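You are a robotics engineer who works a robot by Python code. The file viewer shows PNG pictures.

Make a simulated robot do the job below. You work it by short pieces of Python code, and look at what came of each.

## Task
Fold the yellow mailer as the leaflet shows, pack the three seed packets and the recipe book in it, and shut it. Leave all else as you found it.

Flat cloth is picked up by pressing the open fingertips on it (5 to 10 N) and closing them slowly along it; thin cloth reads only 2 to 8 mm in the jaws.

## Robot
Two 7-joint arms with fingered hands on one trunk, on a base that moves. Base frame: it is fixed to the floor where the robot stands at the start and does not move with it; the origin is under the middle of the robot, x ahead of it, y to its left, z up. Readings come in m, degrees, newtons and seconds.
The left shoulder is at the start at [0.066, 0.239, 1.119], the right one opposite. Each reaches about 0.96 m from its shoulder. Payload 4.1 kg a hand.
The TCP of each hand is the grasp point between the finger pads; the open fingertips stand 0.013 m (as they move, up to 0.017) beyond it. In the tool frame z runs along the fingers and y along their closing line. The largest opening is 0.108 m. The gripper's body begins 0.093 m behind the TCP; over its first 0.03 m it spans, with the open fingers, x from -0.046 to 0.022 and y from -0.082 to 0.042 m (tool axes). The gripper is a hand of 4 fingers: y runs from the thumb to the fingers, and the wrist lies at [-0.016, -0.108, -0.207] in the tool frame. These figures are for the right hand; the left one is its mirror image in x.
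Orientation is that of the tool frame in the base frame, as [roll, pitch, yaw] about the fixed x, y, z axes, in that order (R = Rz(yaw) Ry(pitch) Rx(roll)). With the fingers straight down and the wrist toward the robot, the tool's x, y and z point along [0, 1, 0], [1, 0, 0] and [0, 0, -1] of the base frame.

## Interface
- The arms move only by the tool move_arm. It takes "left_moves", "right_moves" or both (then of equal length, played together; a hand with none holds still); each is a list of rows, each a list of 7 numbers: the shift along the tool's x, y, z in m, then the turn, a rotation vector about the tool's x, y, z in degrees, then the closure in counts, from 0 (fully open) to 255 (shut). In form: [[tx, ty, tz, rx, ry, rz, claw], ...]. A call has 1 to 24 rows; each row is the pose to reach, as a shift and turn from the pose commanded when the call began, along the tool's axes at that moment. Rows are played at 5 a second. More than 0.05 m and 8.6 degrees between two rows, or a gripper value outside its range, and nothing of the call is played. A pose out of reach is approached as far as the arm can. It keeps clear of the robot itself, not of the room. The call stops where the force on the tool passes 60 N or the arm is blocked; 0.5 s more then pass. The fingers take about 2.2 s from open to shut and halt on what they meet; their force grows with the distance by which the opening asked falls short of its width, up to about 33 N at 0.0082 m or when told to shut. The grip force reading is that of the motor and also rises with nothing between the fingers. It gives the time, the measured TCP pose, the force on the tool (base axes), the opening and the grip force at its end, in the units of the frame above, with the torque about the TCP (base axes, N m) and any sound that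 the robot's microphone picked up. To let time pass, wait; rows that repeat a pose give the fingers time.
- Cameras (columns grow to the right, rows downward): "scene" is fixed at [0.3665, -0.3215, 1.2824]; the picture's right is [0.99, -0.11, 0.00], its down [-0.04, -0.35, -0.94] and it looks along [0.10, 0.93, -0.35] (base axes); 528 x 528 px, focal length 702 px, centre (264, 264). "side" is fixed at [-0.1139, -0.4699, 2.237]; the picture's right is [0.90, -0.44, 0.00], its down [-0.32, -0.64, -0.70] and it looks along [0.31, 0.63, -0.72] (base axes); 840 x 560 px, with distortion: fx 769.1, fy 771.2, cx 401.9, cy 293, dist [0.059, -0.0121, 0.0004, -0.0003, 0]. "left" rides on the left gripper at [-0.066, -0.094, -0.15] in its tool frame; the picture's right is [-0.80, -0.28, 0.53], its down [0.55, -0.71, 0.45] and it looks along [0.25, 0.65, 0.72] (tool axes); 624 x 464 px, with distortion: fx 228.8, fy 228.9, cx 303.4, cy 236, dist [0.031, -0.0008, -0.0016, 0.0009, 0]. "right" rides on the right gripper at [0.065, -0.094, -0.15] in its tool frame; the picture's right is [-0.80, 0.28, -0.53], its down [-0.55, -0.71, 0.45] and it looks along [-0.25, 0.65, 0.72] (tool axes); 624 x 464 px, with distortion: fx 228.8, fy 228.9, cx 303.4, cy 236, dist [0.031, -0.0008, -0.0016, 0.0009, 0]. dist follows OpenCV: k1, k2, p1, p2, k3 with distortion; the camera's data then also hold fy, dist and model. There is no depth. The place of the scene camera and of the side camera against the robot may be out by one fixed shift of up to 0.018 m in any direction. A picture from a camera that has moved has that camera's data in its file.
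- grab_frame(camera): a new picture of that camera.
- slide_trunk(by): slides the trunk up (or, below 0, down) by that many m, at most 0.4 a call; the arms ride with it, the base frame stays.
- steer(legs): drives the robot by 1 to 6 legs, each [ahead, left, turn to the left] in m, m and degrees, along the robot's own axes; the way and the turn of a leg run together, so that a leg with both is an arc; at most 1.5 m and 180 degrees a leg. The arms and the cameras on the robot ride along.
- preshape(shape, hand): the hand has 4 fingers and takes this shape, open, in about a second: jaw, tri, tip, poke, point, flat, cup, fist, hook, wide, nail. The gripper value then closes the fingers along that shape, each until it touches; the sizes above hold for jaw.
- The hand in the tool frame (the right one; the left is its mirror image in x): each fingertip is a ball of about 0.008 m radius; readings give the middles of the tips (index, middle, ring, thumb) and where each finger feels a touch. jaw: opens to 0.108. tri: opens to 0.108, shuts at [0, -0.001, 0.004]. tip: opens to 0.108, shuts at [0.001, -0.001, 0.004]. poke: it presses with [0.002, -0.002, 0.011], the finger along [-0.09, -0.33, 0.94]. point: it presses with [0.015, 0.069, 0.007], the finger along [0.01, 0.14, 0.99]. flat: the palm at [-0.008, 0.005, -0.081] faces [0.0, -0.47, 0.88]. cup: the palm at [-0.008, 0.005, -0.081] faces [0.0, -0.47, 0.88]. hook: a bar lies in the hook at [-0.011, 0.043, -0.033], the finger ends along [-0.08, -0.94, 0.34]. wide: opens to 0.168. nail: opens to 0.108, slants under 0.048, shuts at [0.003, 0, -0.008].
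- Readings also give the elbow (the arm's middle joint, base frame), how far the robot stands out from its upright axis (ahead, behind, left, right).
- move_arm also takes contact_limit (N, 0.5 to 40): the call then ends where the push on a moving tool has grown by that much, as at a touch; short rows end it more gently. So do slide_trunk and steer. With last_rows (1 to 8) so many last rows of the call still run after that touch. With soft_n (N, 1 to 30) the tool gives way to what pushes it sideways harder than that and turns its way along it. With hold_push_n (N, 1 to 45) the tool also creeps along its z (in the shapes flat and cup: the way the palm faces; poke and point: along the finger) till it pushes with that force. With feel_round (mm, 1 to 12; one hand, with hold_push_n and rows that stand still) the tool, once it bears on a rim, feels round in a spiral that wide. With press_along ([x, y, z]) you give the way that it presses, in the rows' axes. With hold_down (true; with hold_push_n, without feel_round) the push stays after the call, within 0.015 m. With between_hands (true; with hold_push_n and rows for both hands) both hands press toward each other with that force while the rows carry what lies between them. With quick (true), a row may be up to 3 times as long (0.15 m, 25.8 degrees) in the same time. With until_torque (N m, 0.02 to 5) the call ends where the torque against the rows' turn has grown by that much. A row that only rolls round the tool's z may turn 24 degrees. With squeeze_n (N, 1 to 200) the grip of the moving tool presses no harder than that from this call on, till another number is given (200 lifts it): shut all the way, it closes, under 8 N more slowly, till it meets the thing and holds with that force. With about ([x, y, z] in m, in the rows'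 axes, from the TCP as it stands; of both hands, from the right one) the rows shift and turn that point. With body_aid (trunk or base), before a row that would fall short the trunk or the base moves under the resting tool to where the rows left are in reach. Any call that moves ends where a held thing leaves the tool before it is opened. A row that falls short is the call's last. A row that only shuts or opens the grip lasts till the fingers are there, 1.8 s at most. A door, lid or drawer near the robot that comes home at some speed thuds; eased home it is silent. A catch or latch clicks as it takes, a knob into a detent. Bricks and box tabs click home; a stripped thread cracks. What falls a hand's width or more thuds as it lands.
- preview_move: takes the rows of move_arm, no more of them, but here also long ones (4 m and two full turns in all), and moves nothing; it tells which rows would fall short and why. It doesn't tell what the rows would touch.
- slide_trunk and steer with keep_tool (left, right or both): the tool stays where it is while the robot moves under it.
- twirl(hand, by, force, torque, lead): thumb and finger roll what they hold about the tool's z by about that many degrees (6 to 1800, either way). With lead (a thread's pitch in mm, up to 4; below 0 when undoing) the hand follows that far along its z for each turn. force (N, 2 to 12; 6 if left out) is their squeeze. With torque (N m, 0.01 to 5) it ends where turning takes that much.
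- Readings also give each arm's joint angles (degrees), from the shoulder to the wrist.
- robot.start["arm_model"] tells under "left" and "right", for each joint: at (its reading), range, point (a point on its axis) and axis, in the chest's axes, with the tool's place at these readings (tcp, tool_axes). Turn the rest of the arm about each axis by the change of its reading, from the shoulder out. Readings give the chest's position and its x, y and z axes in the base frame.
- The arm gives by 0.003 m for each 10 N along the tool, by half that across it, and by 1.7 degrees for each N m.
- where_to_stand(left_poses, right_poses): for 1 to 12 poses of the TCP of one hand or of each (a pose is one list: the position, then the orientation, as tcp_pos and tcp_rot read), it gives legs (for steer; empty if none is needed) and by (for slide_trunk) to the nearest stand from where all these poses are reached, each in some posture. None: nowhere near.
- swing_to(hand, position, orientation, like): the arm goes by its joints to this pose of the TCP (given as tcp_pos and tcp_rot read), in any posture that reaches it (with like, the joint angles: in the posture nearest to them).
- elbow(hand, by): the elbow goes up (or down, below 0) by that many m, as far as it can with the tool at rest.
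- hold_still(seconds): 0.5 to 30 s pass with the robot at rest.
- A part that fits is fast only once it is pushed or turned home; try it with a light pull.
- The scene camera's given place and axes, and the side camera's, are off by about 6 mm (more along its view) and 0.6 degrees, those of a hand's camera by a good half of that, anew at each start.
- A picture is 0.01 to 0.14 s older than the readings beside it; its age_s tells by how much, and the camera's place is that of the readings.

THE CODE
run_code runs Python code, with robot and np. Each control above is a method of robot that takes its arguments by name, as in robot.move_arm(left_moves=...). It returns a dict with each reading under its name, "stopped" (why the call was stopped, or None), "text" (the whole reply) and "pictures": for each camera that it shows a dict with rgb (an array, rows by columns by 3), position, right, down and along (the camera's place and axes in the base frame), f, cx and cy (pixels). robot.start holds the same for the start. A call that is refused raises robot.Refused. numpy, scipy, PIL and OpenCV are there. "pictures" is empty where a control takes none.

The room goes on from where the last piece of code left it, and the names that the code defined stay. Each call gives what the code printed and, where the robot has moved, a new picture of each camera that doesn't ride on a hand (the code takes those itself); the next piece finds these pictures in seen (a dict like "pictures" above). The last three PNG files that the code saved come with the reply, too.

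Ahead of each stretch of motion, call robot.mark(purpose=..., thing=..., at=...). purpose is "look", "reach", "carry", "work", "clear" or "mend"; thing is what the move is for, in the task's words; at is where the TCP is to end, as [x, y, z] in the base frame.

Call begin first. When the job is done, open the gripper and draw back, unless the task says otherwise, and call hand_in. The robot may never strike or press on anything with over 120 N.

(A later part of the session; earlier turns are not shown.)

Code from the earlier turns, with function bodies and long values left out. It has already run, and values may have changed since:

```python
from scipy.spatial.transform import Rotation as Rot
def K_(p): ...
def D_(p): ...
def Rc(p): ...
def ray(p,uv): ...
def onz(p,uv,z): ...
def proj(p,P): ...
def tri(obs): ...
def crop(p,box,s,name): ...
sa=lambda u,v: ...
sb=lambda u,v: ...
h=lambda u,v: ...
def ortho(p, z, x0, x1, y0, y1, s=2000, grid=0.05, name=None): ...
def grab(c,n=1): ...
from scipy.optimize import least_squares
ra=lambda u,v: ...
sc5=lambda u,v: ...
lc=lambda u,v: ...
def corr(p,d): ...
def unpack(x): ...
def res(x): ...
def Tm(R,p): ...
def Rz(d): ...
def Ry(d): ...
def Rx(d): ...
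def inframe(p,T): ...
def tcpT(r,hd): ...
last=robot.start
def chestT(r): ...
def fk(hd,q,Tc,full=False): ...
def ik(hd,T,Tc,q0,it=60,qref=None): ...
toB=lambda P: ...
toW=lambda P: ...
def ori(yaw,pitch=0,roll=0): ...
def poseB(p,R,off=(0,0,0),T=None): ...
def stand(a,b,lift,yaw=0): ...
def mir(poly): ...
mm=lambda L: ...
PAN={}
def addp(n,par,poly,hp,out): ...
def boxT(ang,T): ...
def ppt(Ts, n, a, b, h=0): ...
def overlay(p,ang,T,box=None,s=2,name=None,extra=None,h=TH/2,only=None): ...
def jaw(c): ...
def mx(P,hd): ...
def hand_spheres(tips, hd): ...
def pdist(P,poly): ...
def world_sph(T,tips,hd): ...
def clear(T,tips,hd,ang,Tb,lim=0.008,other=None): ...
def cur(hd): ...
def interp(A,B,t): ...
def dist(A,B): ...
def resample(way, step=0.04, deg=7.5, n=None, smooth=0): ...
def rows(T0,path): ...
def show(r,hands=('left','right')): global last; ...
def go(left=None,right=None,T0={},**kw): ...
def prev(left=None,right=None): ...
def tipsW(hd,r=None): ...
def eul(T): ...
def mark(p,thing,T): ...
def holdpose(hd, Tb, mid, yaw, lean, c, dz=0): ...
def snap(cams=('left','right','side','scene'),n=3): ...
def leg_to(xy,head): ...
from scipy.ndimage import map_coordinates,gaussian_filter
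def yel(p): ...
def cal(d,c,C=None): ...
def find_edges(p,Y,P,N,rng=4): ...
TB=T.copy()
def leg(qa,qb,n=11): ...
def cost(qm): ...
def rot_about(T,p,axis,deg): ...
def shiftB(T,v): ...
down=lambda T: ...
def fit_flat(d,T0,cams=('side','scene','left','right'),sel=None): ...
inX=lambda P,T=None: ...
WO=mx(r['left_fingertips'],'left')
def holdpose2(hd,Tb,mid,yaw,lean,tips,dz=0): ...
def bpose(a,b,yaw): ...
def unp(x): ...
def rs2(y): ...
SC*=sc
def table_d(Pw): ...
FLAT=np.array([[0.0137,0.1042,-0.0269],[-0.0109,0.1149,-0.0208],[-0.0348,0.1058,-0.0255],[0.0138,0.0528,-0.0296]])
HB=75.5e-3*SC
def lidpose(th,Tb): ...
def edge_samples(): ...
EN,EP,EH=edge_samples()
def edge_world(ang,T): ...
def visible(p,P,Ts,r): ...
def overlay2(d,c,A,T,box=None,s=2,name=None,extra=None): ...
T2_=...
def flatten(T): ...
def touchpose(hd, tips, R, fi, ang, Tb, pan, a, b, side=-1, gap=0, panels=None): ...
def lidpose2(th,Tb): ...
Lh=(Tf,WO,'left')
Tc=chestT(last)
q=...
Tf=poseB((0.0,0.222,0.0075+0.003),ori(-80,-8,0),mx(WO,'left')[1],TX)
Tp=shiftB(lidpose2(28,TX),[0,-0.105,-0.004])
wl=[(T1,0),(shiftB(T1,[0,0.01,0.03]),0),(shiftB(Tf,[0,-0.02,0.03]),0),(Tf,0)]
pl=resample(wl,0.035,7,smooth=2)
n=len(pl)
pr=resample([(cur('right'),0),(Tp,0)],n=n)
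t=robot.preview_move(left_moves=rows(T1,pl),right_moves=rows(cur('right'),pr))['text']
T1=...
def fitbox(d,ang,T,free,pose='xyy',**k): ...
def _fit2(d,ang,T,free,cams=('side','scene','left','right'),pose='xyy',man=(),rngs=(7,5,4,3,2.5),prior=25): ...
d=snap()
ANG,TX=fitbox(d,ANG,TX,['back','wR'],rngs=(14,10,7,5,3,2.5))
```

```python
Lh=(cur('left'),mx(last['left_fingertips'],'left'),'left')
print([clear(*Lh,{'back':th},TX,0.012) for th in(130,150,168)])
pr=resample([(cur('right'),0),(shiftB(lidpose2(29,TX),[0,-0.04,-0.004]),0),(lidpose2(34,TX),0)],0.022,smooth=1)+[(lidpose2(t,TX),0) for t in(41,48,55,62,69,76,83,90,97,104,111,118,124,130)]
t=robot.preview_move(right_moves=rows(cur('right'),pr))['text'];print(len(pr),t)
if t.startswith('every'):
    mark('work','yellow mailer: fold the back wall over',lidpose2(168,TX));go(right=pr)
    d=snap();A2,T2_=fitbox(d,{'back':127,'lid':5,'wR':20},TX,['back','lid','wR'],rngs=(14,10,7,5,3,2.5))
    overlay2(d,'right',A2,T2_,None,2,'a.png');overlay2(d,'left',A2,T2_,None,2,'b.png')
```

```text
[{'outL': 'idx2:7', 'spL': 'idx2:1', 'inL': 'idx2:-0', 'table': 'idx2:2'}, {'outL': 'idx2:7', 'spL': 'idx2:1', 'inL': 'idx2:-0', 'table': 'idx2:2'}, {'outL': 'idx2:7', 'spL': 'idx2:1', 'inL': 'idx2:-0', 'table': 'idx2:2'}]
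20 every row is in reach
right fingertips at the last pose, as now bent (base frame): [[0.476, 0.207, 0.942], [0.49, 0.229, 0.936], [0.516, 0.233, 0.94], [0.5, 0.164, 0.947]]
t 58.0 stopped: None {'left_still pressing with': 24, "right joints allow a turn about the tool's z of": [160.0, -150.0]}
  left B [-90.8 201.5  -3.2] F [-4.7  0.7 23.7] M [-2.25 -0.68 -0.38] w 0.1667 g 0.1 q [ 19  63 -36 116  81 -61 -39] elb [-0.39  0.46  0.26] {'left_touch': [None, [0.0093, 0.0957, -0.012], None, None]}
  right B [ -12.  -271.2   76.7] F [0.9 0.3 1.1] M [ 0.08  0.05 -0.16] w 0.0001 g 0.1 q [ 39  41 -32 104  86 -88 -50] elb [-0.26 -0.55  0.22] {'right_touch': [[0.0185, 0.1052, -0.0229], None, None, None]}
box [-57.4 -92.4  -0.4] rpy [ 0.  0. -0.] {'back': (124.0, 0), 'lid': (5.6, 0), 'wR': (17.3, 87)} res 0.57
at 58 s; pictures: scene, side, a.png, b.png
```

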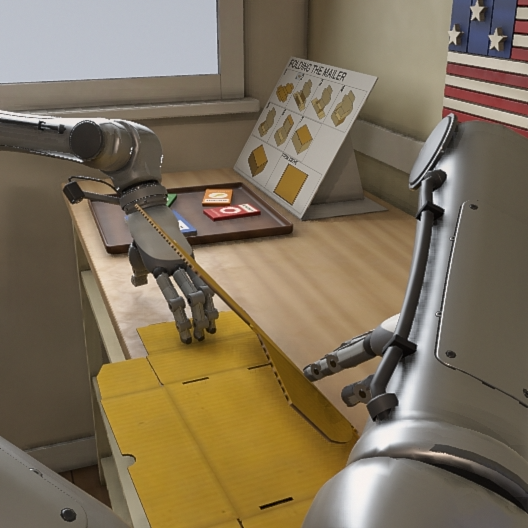

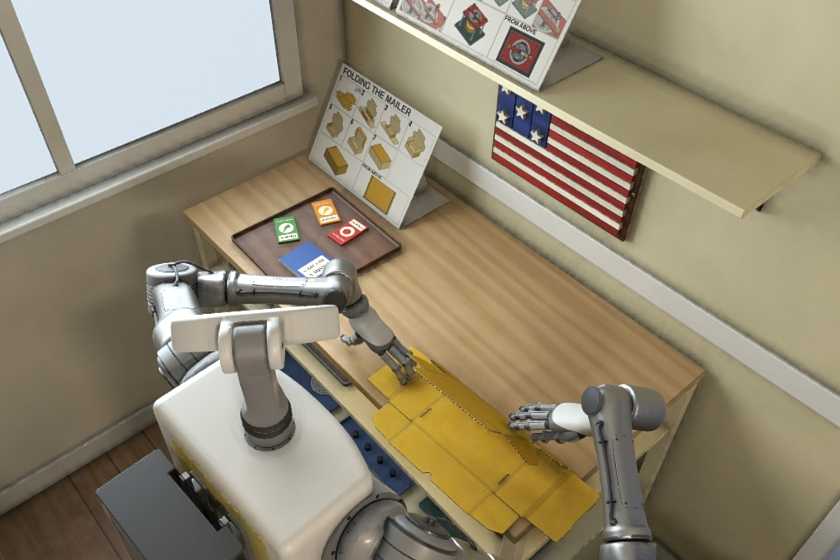

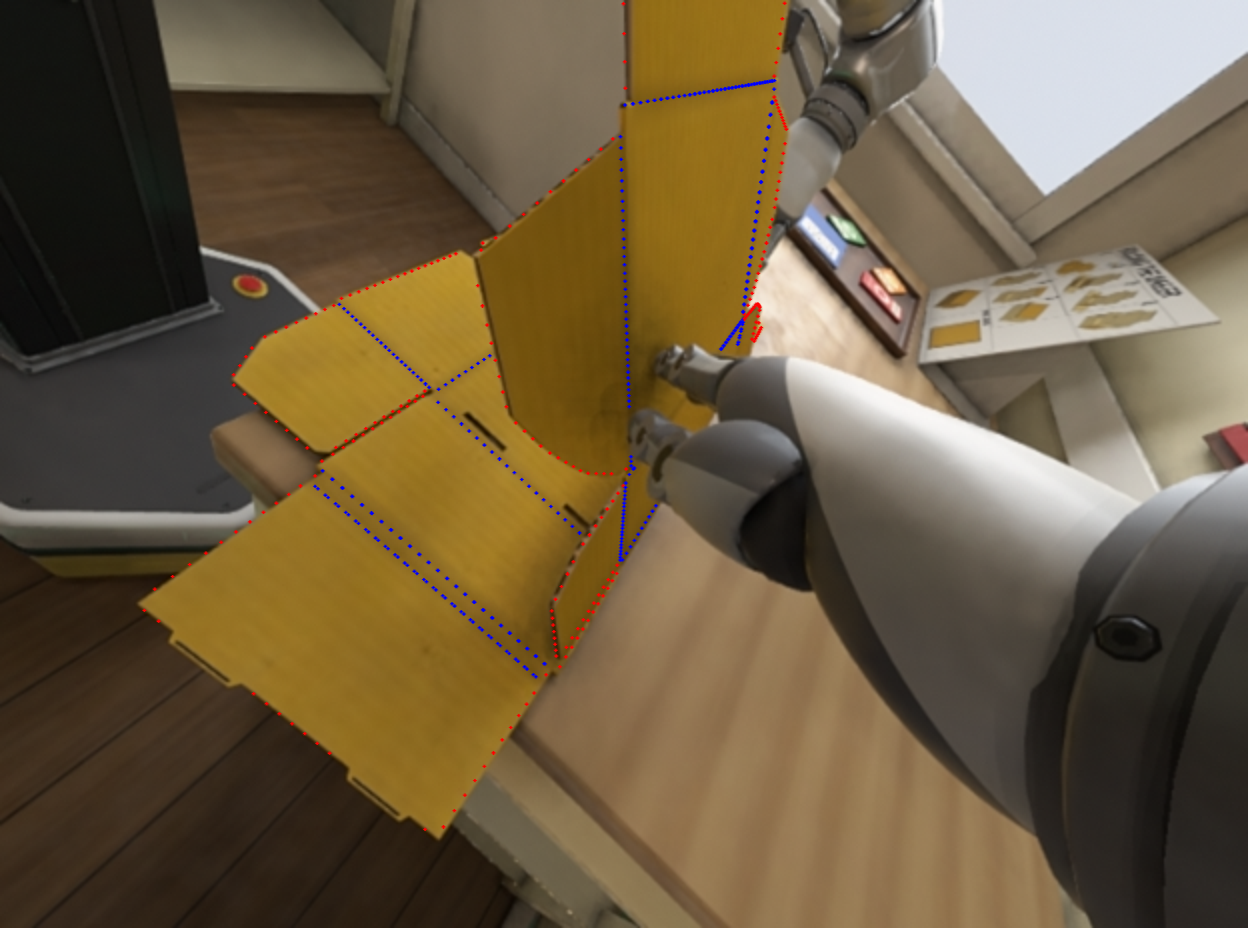

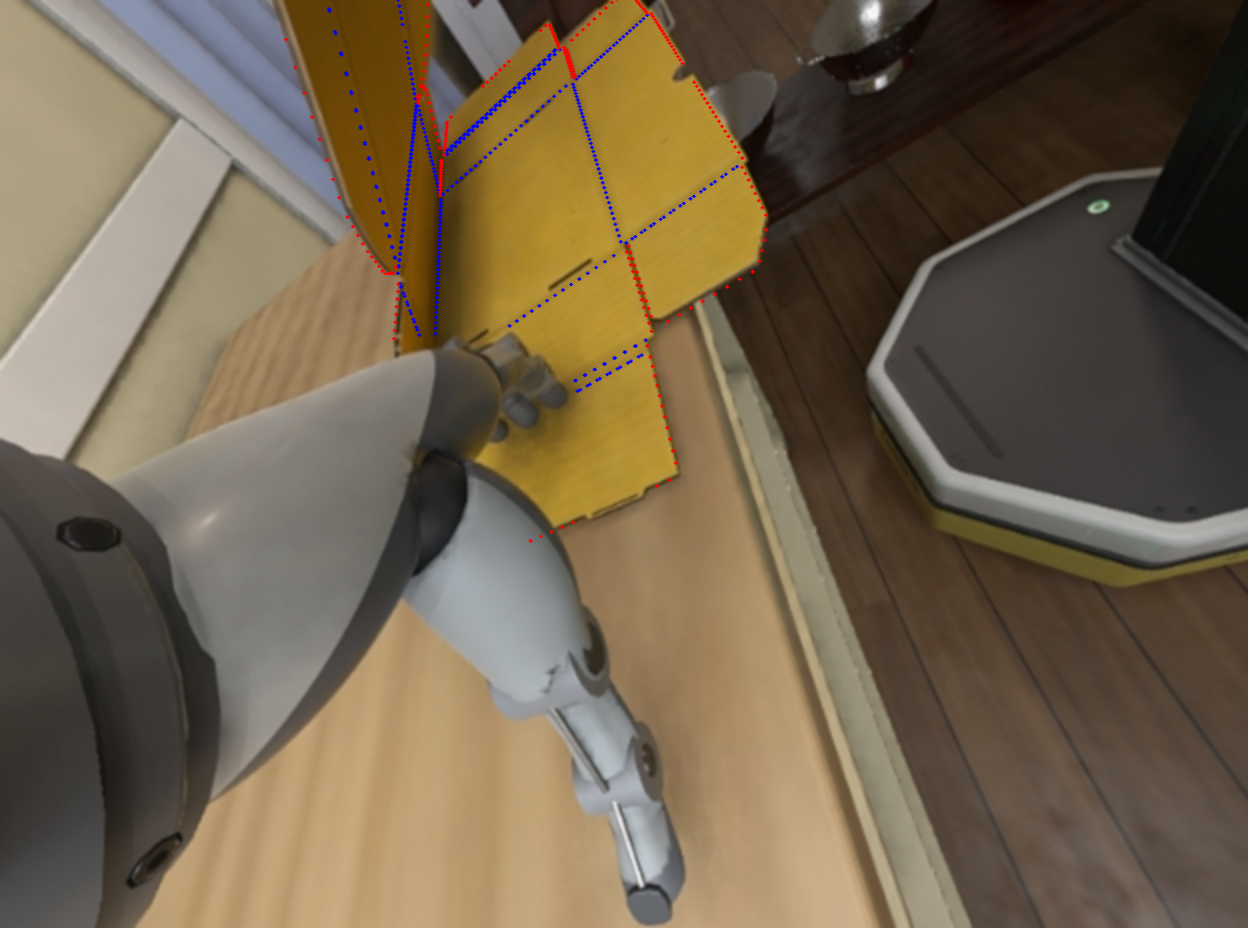

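```python
TX=T2_
pr=[(lidpose2(t,TX),0) for t in(136,142,148,154,160,165,169,172)];pr+=[pr[-1]]*4
go(right=pr)
d=snap();A2,T2_=fitbox(d,{'back':167,'lid':5,'wR':17},TX,['back','lid','wR'],rngs=(10,7,5,3,2.5))
overlay2(d,'left',A2,T2_,None,2,'b.png')
show(robot.hold_still(seconds=2),['right']);
```

```text
t 60.9 stopped: None {'left_mean force': [-2.84, 0.2, 22.73], 'left_still pressing with': 24, 'right_mean force': [0.42, -6.04, 19.58], "right joints allow a turn about the tool's z of": [150.0, -180.0]}
  left B [-91.2 201.4  -2.8] F [-1.6 -0.2 22.9] M [-2.1  -0.64 -0.21] w 0.1667 g 0.0 q [ 19  63 -36 116  81 -61 -39] elb [-0.39  0.46  0.26] {'left_touch': [None, [0.008, 0.0969, -0.0118], None, None]}
  right B [ -64.9 -277.1   39. ] F [-2.6 -4.5 20.6] M [ 2.44 -0.15  0.24] w 0.1039 g 0.1 q [ 31  43 -37 118  70 -85 -34] elb [-0.3  -0.57  0.2 ] {'right_touch': [None, [-0.011, 0.1188, -0.0211], [-0.0321, 0.1057, -0.022], None]}
box [-57.2 -92.8  -0.4] rpy [0.  0.  0.1] {'back': (145.4, 0), 'lid': (47.4, 0), 'wR': (6.2, 78)} res 0.42
t 65.0 stopped: None {'left_mean force': [-1.43, -0.6, 22.57], 'left_still pressing with': 24, 'right_mean force': [-6.62, 1.01, 18.37]}
  right B [ -67.5 -274.    38.4] F [-6.8  2.8 18.3] M [ 2.17 -0.07  0.71] w 0.1039 g 0.0 q [ 31  43 -37 118  70 -86 -34] elb [-0.3  -0.57  0.19] {'right_touch': [None, [-0.0122, 0.1157, -0.0164], None, None]}
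at 65 s; pictures: scene, side, b.png
```

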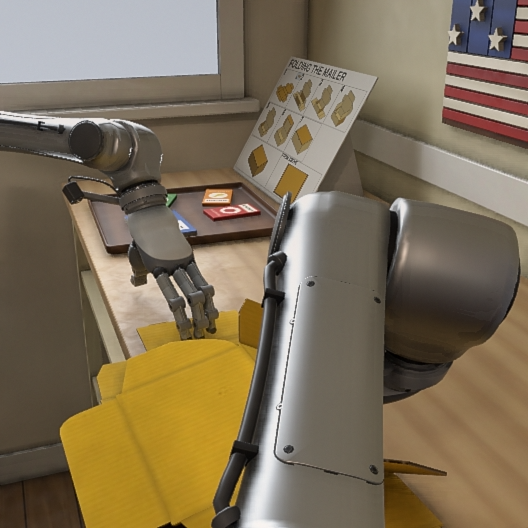

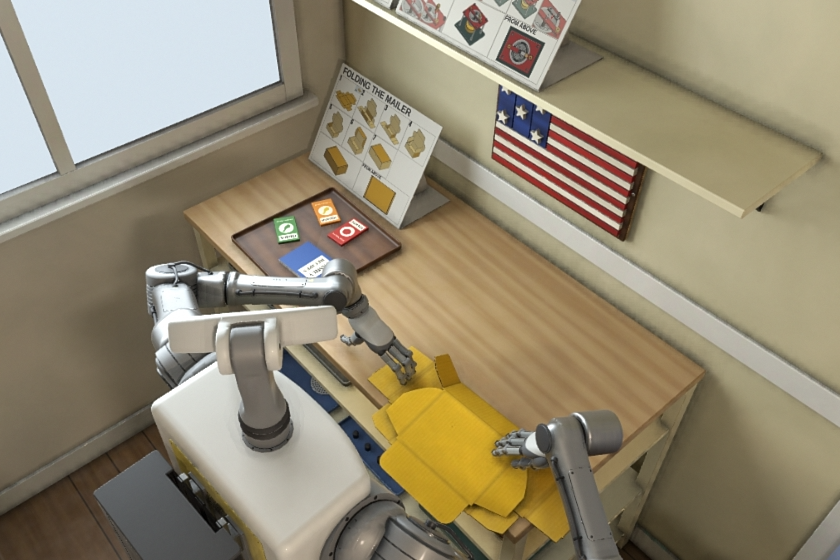

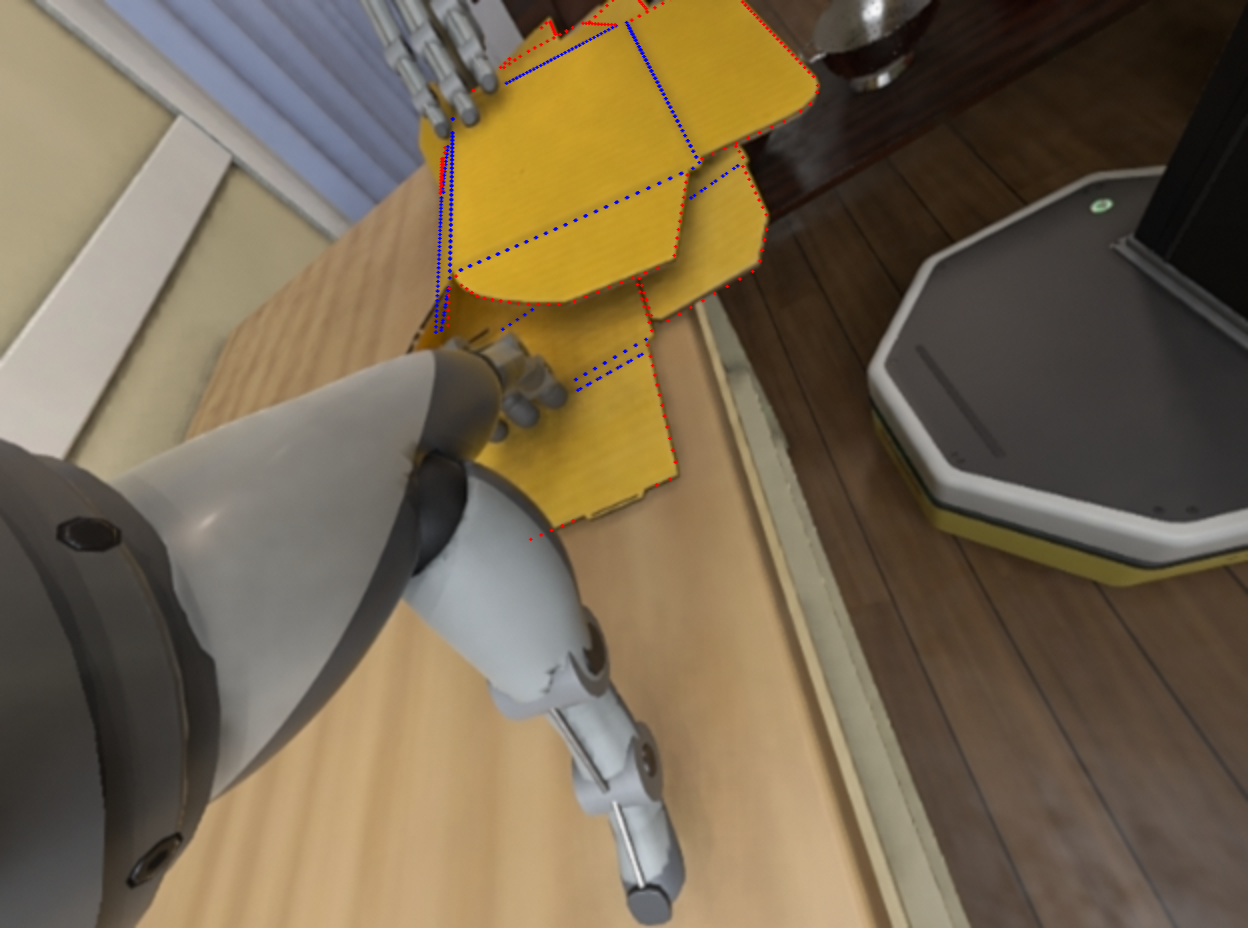

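```python
d=snap();A2,T2_=fitbox(d,{'back':145,'lid':47,'wR':6,'eBL':-40,'eBR':-40},TX,['back','lid','wR','wL','tuck','eBL','eBR'],rngs=(12,9,7,5,3,2.5))
overlay2(d,'side',A2,T2_,(360,330,640,560),4,'a.png');overlay2(d,'right',A2,T2_,None,2,'b.png');crop(d['side'],(400,340,500,420),10,'c.png')
```

```text
box [-57.1 -92.7  -0.4] rpy [0.  0.  0.1] {'back': (150.7, 0), 'lid': (40.1, 0), 'wR': (3.3, 79), 'wL': (-0.4, 131), 'tuck': (0.2, 166), 'eBL': (-40.4, 90), 'eBR': (-38.5, 18)} res 0.48
at 68 s; pictures: a.png, b.png, c.png
```

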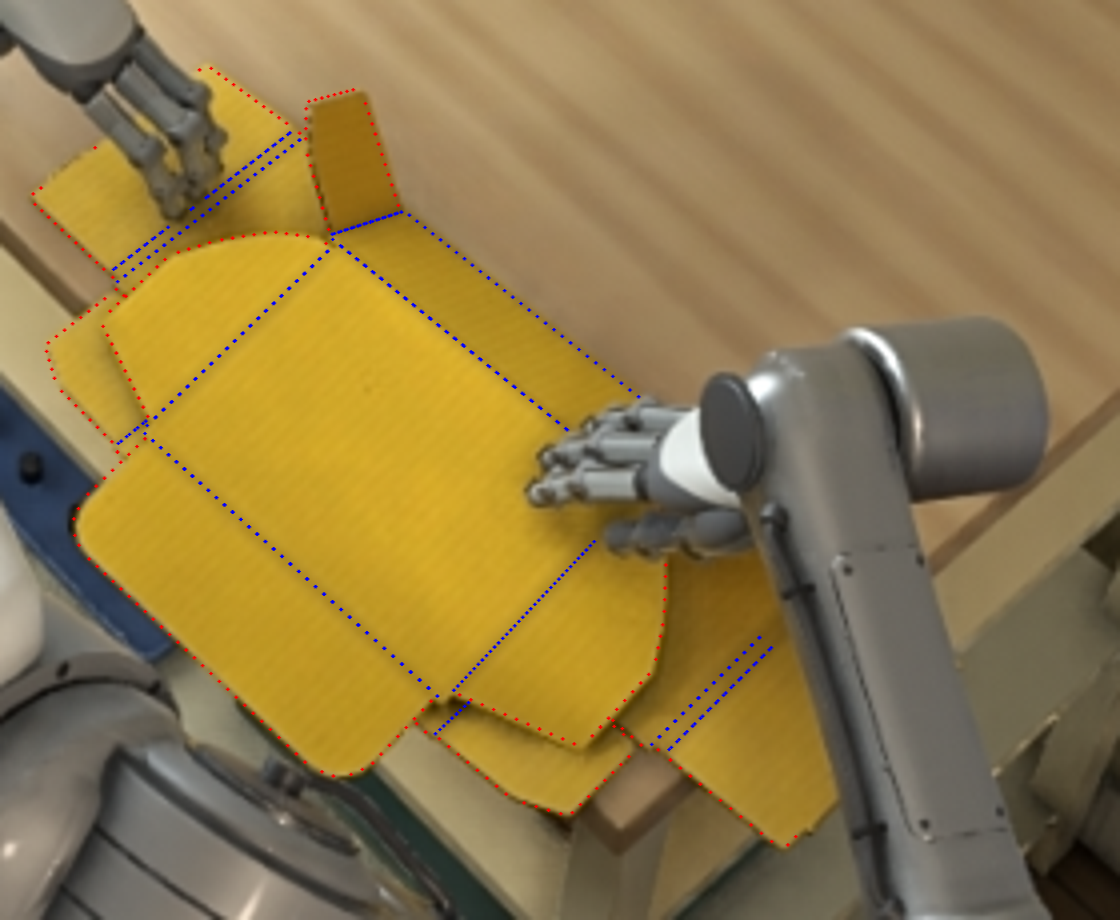

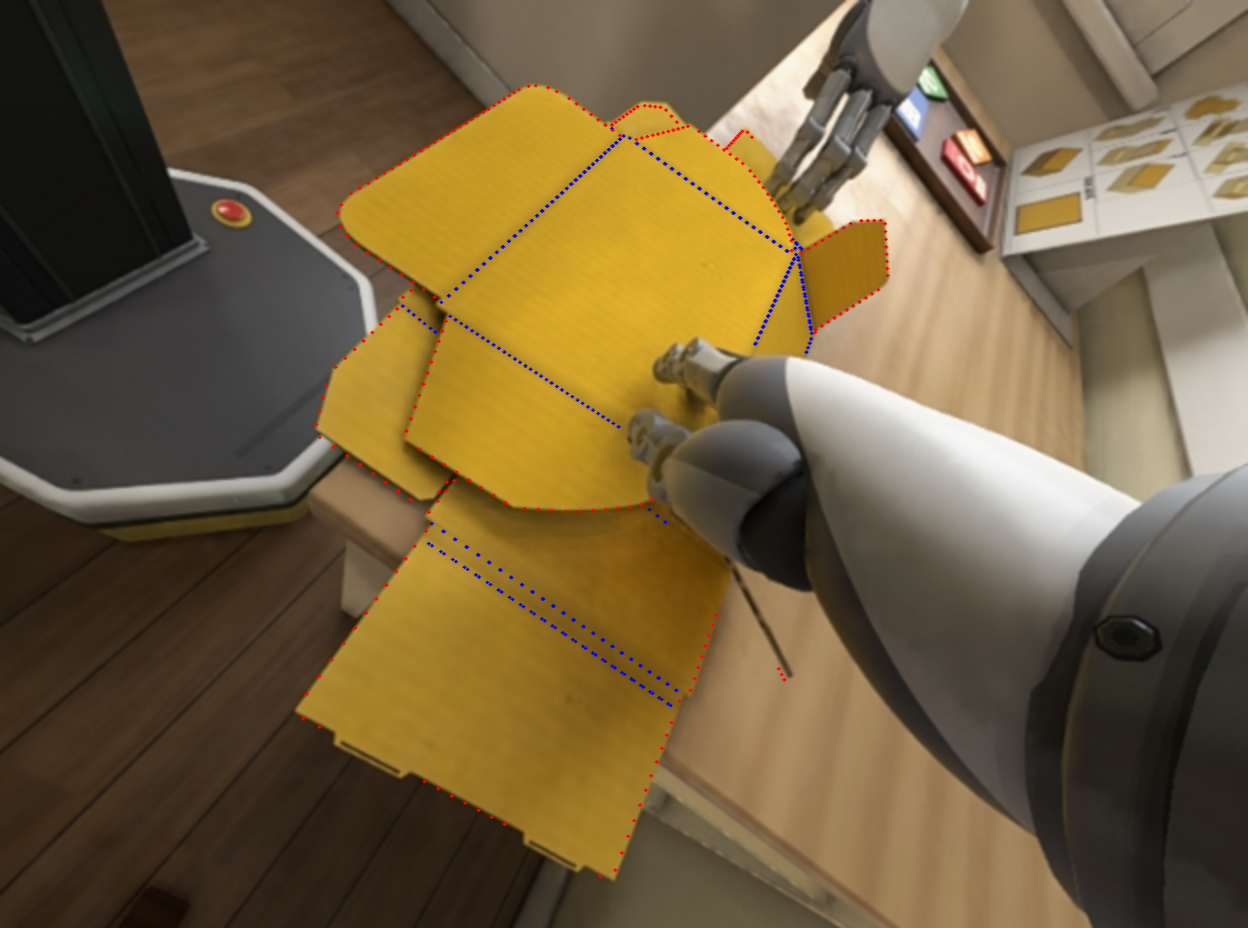

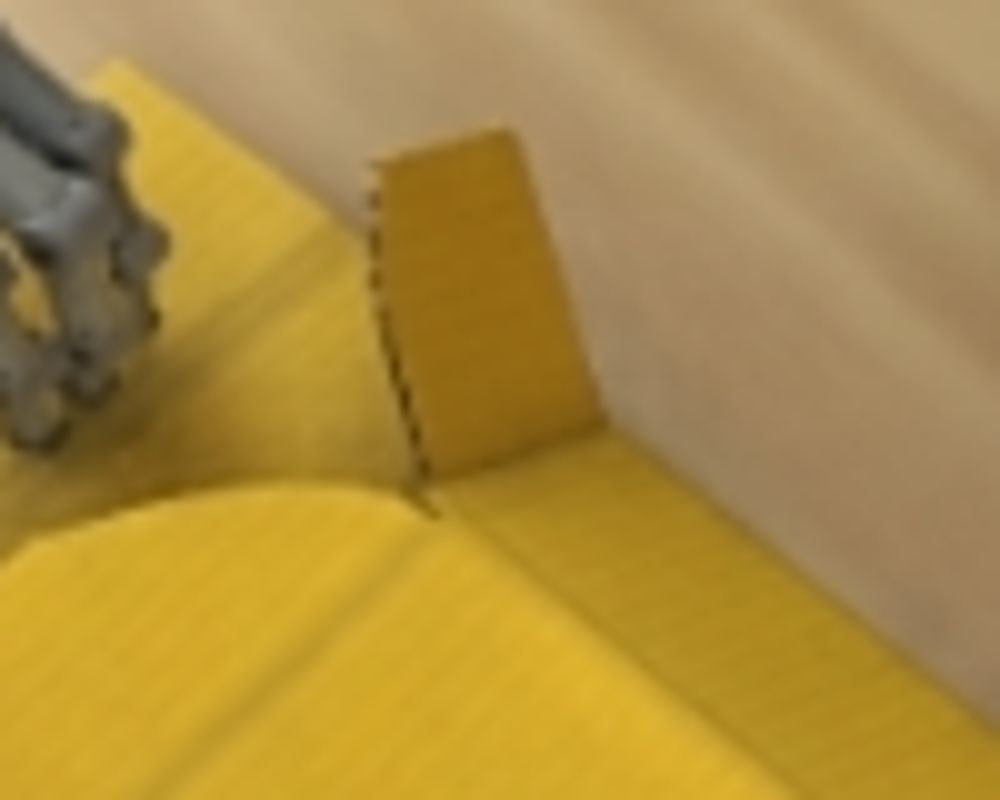

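```python
TX=T2_
pr=[(shiftB(cur('right'),[0.002,0,0.012]),0)]+[(lidpose2(t,TX),0) for t in(158,148,138,128,118,108,98,88,78,70,63)]
mark('clear','yellow mailer: back wall',pr[-1][0]);go(right=pr)
d=snap();A2,T2_=fitbox(d,{'back':75,'lid':15,'wR':8,'eBL':-15,'eBR':-15},TX,['back','lid','wR','eBL','eBR'],rngs=(16,12,9,7,5,3,2.5))
overlay2(d,'side',A2,T2_,(360,260,700,560),3.3,'a.png');overlay2(d,'left',A2,T2_,None,2,'b.png')
```

```text
t 70.9 stopped: None {'left_still pressing with': 24, "right joints allow a turn about the tool's z of": [240.0, -120.0]}
  left B [-89.1 200.4  -3.7] F [-2.3 -3.  23.4] M [-2.26 -0.69 -0.27] w 0.1668 g 0.1 q [ 19  63 -36 117  80 -60 -39] elb [-0.39  0.47  0.26] {'left_touch': [None, [0.0082, 0.0957, -0.012], None, None]}
  right B [  98.6 -279.4   34.4] F [-0.5  0.1 -0.7] M [-0.01 -0.03  0.  ] w 0.1039 g 0.0 q [ 43  34 -28  78  86 -77 -57] elb [-0.23 -0.51  0.21] {}
box [-51.4 -95.9  -0.4] rpy [0.  0.  1.7] {'back': (99.3, 0), 'lid': (-23.3, 0), 'wR': (5.4, 25), 'eBL': (-18.7, 75), 'eBR': (-19.9, 68)} res 0.54
at 71 s; pictures: scene, side, a.png, b.png
```

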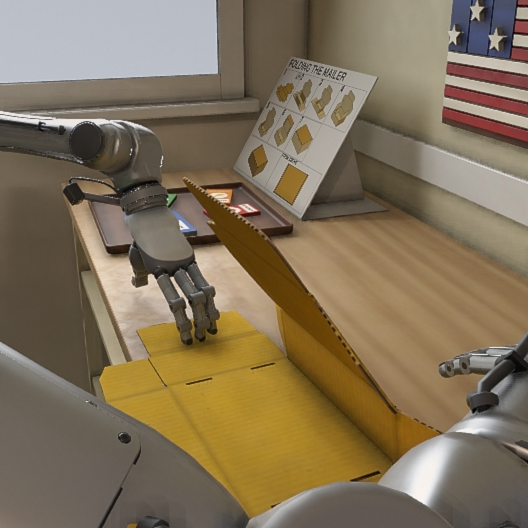

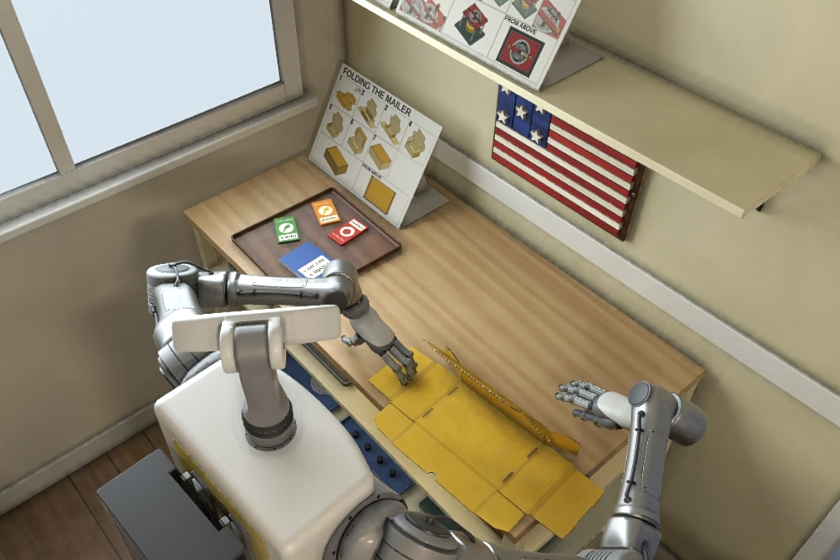

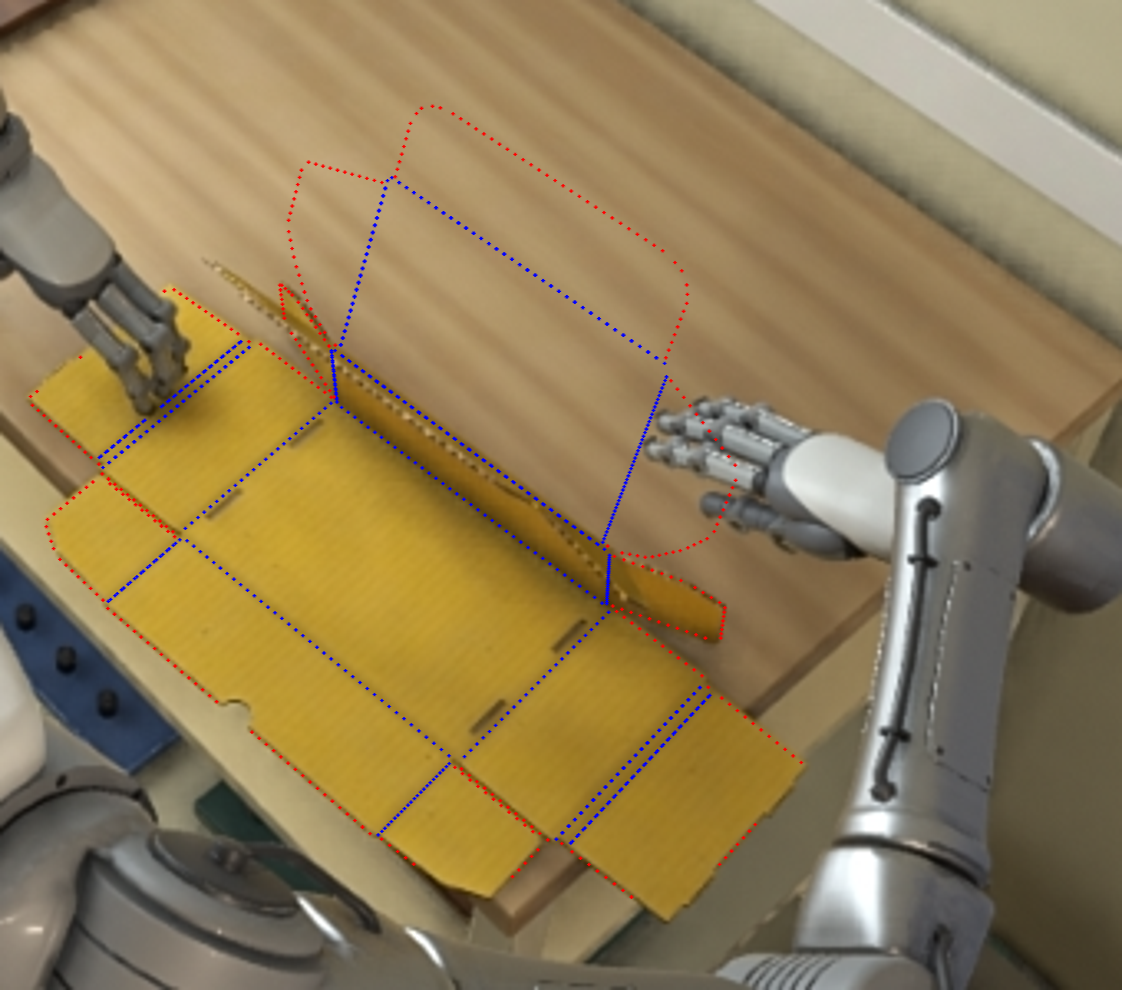

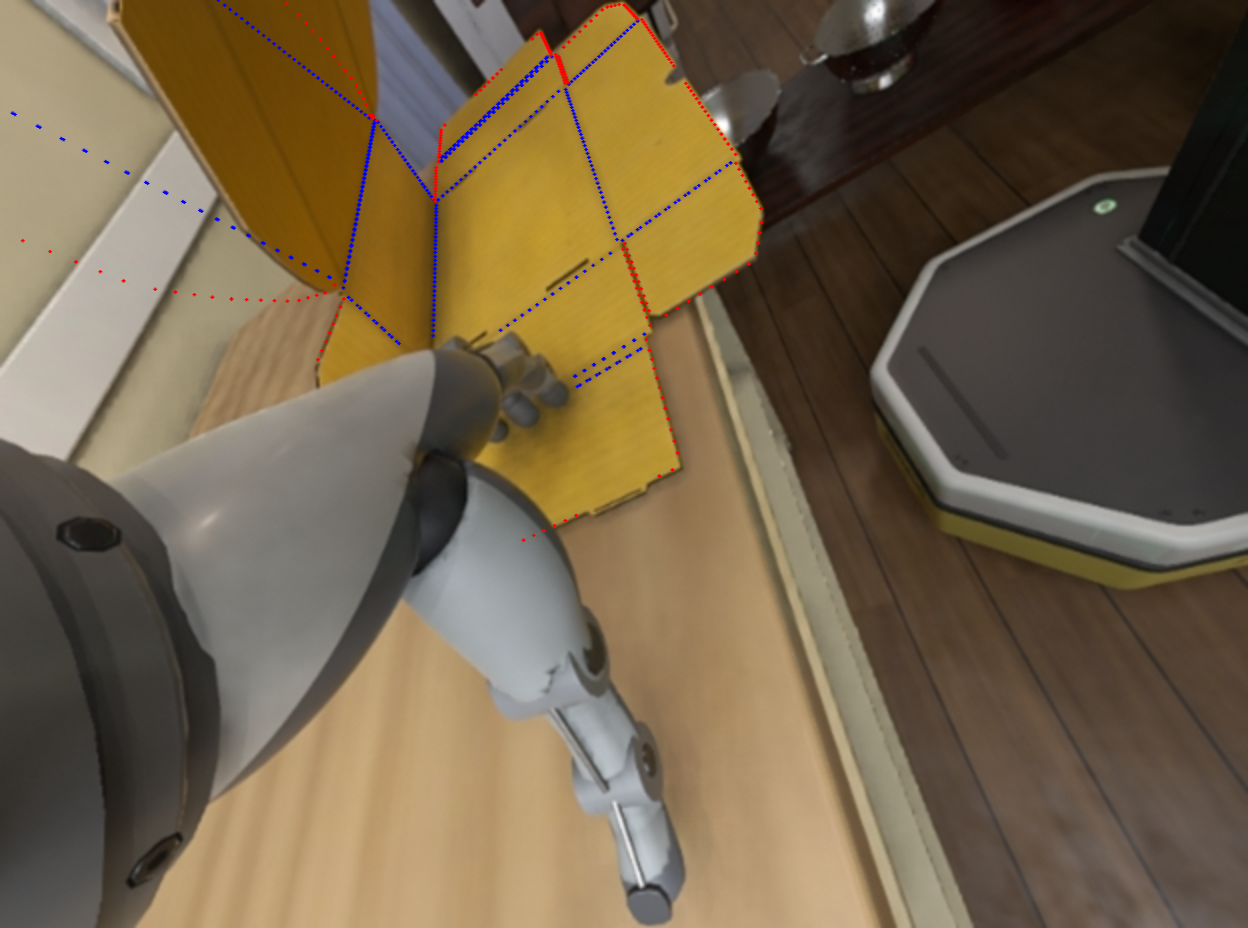

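```python
A2,T2_=fitbox(d,{'back':99,'lid':22,'wR':10,'eBL':-19,'eBR':-19},T2_,['back','lid','wR','eBL','eBR','tuck'],rngs=(9,7,5,3,2.5))
overlay2(d,'scene',A2,T2_,None,2,'a.png');overlay2(d,'right',A2,T2_,None,2,'b.png');ANG,TX=A2,T2_
```

```text
box [-51.3 -96.4  -0.4] rpy [0.  0.  1.7] {'back': (97.8, 0), 'lid': (27.2, 0), 'wR': (11.3, 78), 'eBL': (-18.3, 80), 'eBR': (-18.6, 64), 'tuck': (-9.4, 58)} res 0.55
at 71 s; pictures: a.png, b.png
```

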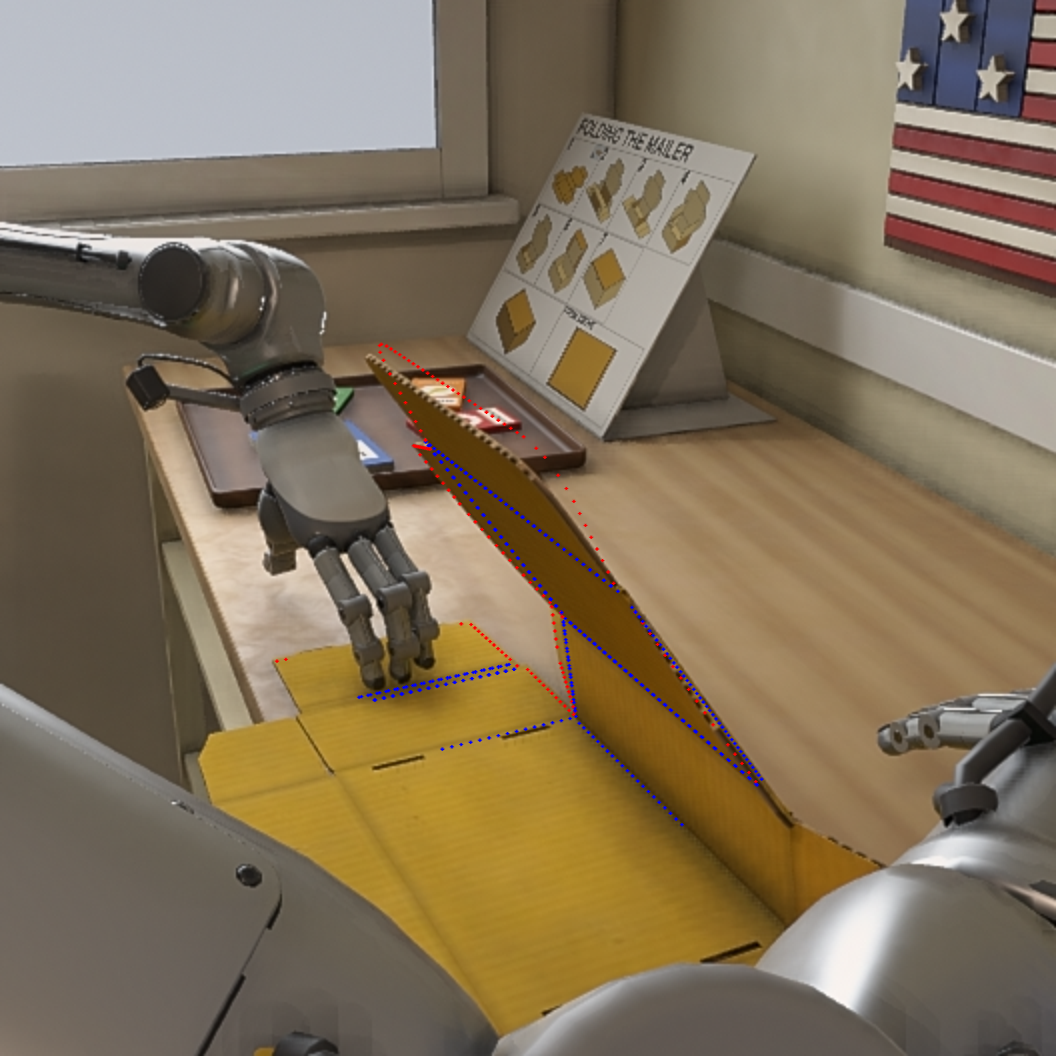

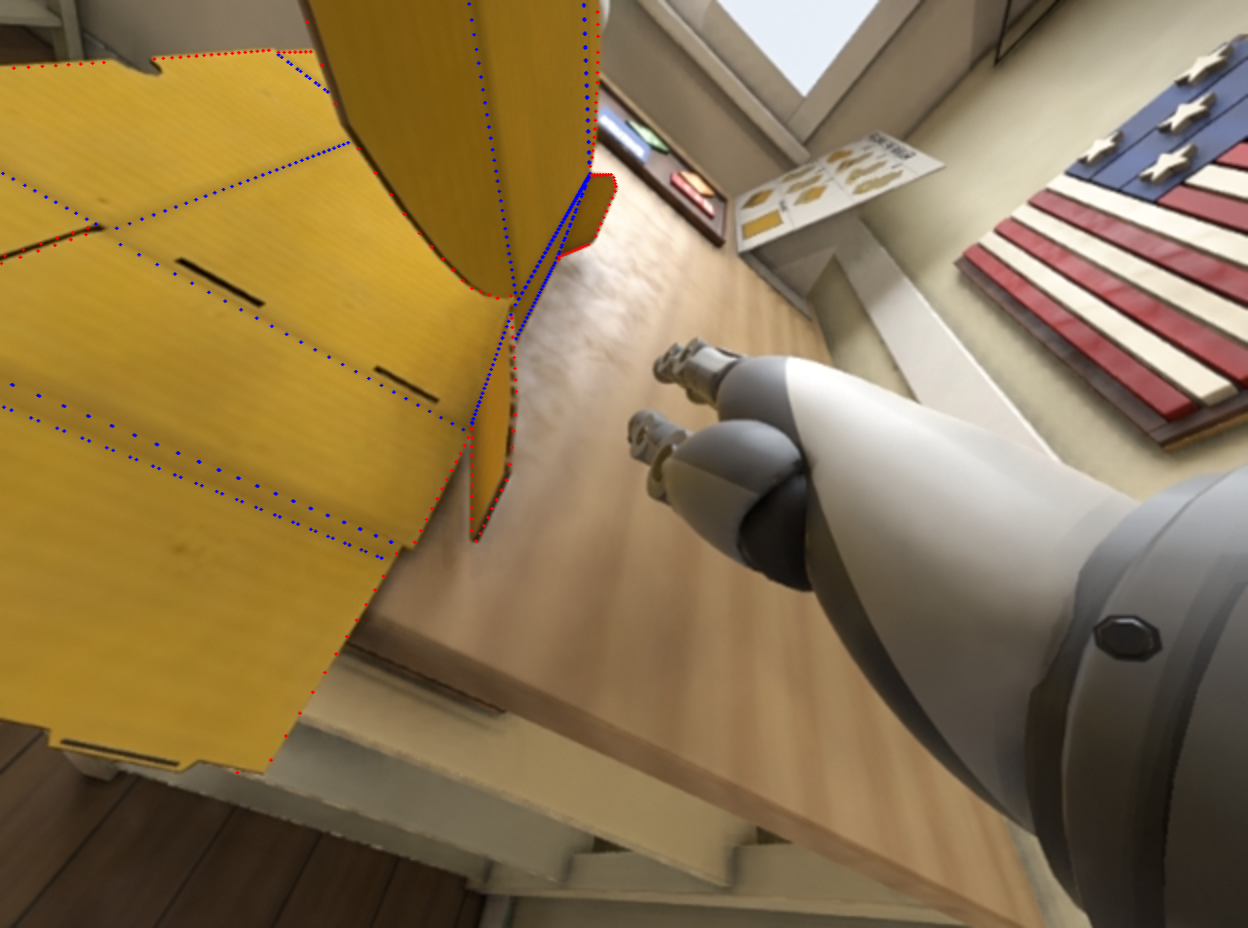

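```python
ANG['tuck']=0;ANG['lid']=28.5;ANG['back']=97.5
def rollpose(hd,Tb,aT,bT,yaw,lean,tips,dz=0,zc=0.007):
    # thumb ball at (aT,bT); pitch chosen so that thumb and lowest finger are level
    tp=mx(tips,hd);best=None
    for pit in np.arange(-15,15,0.1):
        R=ori(yaw,pit,0)@Rot.from_rotvec([0,np.radians(lean if hd=='left' else -lean),0]).as_matrix();z=(tp@R.T)[:,2];e=abs(z[:3].min()-z[3])
        if best is None or e<best[0]:best=(e,R)
    return poseB((aT,bT,zc+dz),best[1],tp[3],Tb)
WO=np.array([[0.0085,0.0915,-0.0193],[-0.0100,0.0915,-0.0183],[-0.0278,0.0905,-0.0222],[-0.0100,-0.0900,-0.0163]])
Tc=chestT(last);q=np.array(last['left_joint angles'])
for lean in(36,20,0,-15,-25,-32):
    T=rollpose('left',TX,-0.008-0.007*np.radians(lean),0.088,-88,lean,WO);q,e=ik('left',T,Tc,q);_,P,_=fk('left',q,Tc,True)
    la=next((l for l in np.arange(40,-60,-1) if min([float(v.split(':')[1]) for k,v in clear(T,WO,'left',{'back':95,'lid':l},TX,0.1).items() if k in('lid','tuck','wL')])>0),None)
    print(lean,q.round(),round(e,3),'elb',inX(P[3]).round(2),'wr',inX(P[5]).round(2),(inX(mx(WO,'left')@T[:3,:3].T+T[:3,3])*1000).round().tolist(),'lid at',la,clear(T,WO,'left',{'back':95,'lid':la},TX,0.008))
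q=np.array(last['right_joint angles'])
for yaw,pit in((115,22),(120,22),(112,26)):
    Ts_=touchpose('right',FLAT,ori(yaw,pit,0),0,{'back':95},TX,'back',HB+0.056,-0.07);q,e=ik('right',Ts_,Tc,q);_,P,_=fk('right',q,Tc,True)
    print(yaw,pit,q.round(),round(e,3),toB(P[5]).round(2),clear(Ts_,FLAT,'right',{**ANG,'back':95,'lid':-40},TX,0.015))
```

```text
36 [ 18.  27. -55. 118.  14. -53. -27.] 0.0 elb [[-0.31  0.38  0.1 ]] wr [[-0.12  0.11  0.16]] [[-23.0, -94.0, 7.0], [-7.0, -93.0, 17.0], [5.0, -91.0, 31.0], [-12.0, 88.0, 7.0]] lid at 40 {'base': 'th2:-1', 'table': 'th2:1'}
20 [ 26.  28. -53. 116.  34. -62. -24.] 0.0 elb [[-0.26  0.38  0.13]] wr [[-0.07  0.11  0.19]] [[-23.0, -94.0, 7.0], [-5.0, -93.0, 12.0], [11.0, -92.0, 22.0], [-10.0, 88.0, 7.0]] lid at 27 {'base': 'idx2:-1', 'lid': 'wrist:6', 'tuck': 'wrist:2', 'table': 'idx2:1'}
0 [ 34.  28. -50. 109.  59. -70. -22.] 0.0 elb [[-0.21  0.37  0.16]] wr [[-0.   0.1  0.2]] [[-20.0, -94.0, 8.0], [-2.0, -93.0, 7.0], [16.0, -92.0, 11.0], [-8.0, 88.0, 7.0]] lid at 2 {'base': 'th2:-1', 'lid': 'wrist:1', 'tuck': 'wrist:3', 'wL': 'wrist:1', 'table': 'th2:1'}
-15 [ 39.  27. -47.  99.  76. -74. -23.] 0.0 elb [[-0.19  0.36  0.17]] wr [[0.05 0.11 0.19]] [[-17.0, -94.0, 14.0], [1.0, -93.0, 8.0], [19.0, -92.0, 7.0], [-6.0, 88.0, 7.0]] lid at -23 {'base': 'th2:-1', 'lid': 'wrist:1', 'wL': 'wrist:1', 'table': 'th2:1'}
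-25 [ 41.  25. -45.  91.  86. -78. -25.] 0.0 elb [[-0.17  0.34  0.18]] wr [[0.08 0.11 0.18]] [[-14.0, -94.0, 20.0], [2.0, -93.0, 11.0], [20.0, -92.0, 7.0], [-5.0, 88.0, 7.0]] lid at -46 {'base': 'th2:-1', 'back': 'palm:1', 'lid': 'palm:1', 'wL': 'wrist:4', 'table': 'th2:1'}
Traceback (most recent call last):
  File "code46", line 15, in <module>
    print(lean,q.round(),round(e,3),'elb',inX(P[3]).round(2),'wr',inX(P[5]).round(2),(inX(mx(WO,'left')@T[:3,:3].T+T[:3,3])*1000).round().tolist(),'lid at',la,clear(T,WO,'left',{'back':95,'lid':la},TX,0.008))
                                                                                                                                                               ~~~~~^^^^^^^^^^^^^^^^^^^^^^^^^^^^^^^^^^^^^^^^^^^
  File "code12", line 86, in clear
    N,P,r=world_sph(T,tips,hd);Ts=boxT(ang,Tb);o={}
                                  ~~~~^^^^^^^^
  File "code12", line 31, in boxT
    for n in PAN:get(n)
                 ~~~^^^
  File "code12", line 28, in get
    ax=np.cross([*o,0],[0,0,1]);R=Rot.from_rotvec(ax*np.radians(ang.get(n,0))).as_matrix();p=np.array([*hp,-TH/2])
                                                     ~~~~~~~~~~^^^^^^^^^^^^^^
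TypeError: loop of ufunc does not support argument 0 of type NoneType which has no callable radians method
at 71 s; pictures: none, as the robot has not moved
```

```python
Lpose=lambda lean,dz=0:rollpose('left',TX,-0.015-0.007*np.radians(lean),0.088,-88,lean,WO,dz)
q=np.array(last['right_joint angles'])
for yaw,pit in((115,22),(120,22),(112,26)):
    Ts_=touchpose('right',FLAT,ori(yaw,pit,0),0,{'back':95},TX,'back',HB+0.056,-0.07);q,e=ik('right',Ts_,Tc,q);_,P,_=fk('right',q,Tc,True)
    print(yaw,pit,q.round(),round(e,3),toB(P[5]).round(2),clear(Ts_,FLAT,'right',{**ANG,'back':95,'lid':-40},TX,0.015))
T1=cur('left');T1u=shiftB(T1,[0,0,0.014])
wl=[(T1u,0),(shiftB(rollpose('left',TX,-0.06,0.31,-84,15,WO),[0,0,0.025]),0),(shiftB(Lpose(34),[-0.015,0.08,0.025]),0),(Lpose(34,0.02),0),(Lpose(34,0.004),0)]
pl=[(shiftB(T1,[0,0,0.008]),0),(T1u,0)]+resample(wl,0.035,7,smooth=2)
for T,c in pl:print(clear(T,WO,'left',ANG,TX,0.02))
```

```text
115 22 [  64.   15.  -22.   16.   90. -101. -112.] 0.009 [[ 0.17 -0.39  0.15]] {'back': 'idx2:-0', 'lid': 'idx2:10'}
120 22 [  65.   14.  -24.   16.   90. -104. -114.] 0.026 [[ 0.17 -0.38  0.15]] {'back': 'idx2:-0', 'lid': 'idx2:10'}
112 26 [  62.   15.  -17.   16.   90. -101. -112.] 0.009 [[ 0.16 -0.4   0.13]] {'back': 'idx2:-0', 'lid': 'idx2:10', 'eBR': 'th2:15'}
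{'outL': 'idx2:14', 'spL': 'idx2:10', 'inL': 'mid2:8', 'table': 'mid2:10'}
{'outL': 'idx2:19', 'spL': 'idx2:16', 'inL': 'mid2:14', 'table': 'mid2:16'}
{'outL': 'idx2:19'}
{}
{}
{}
{}
{}
{}
{}
{'base': 'th2:20'}
{'base': 'th2:3', 'outR': 'idx2:18', 'table': 'th2:5'}
at 71 s; pictures: none, as the robot has not moved
```

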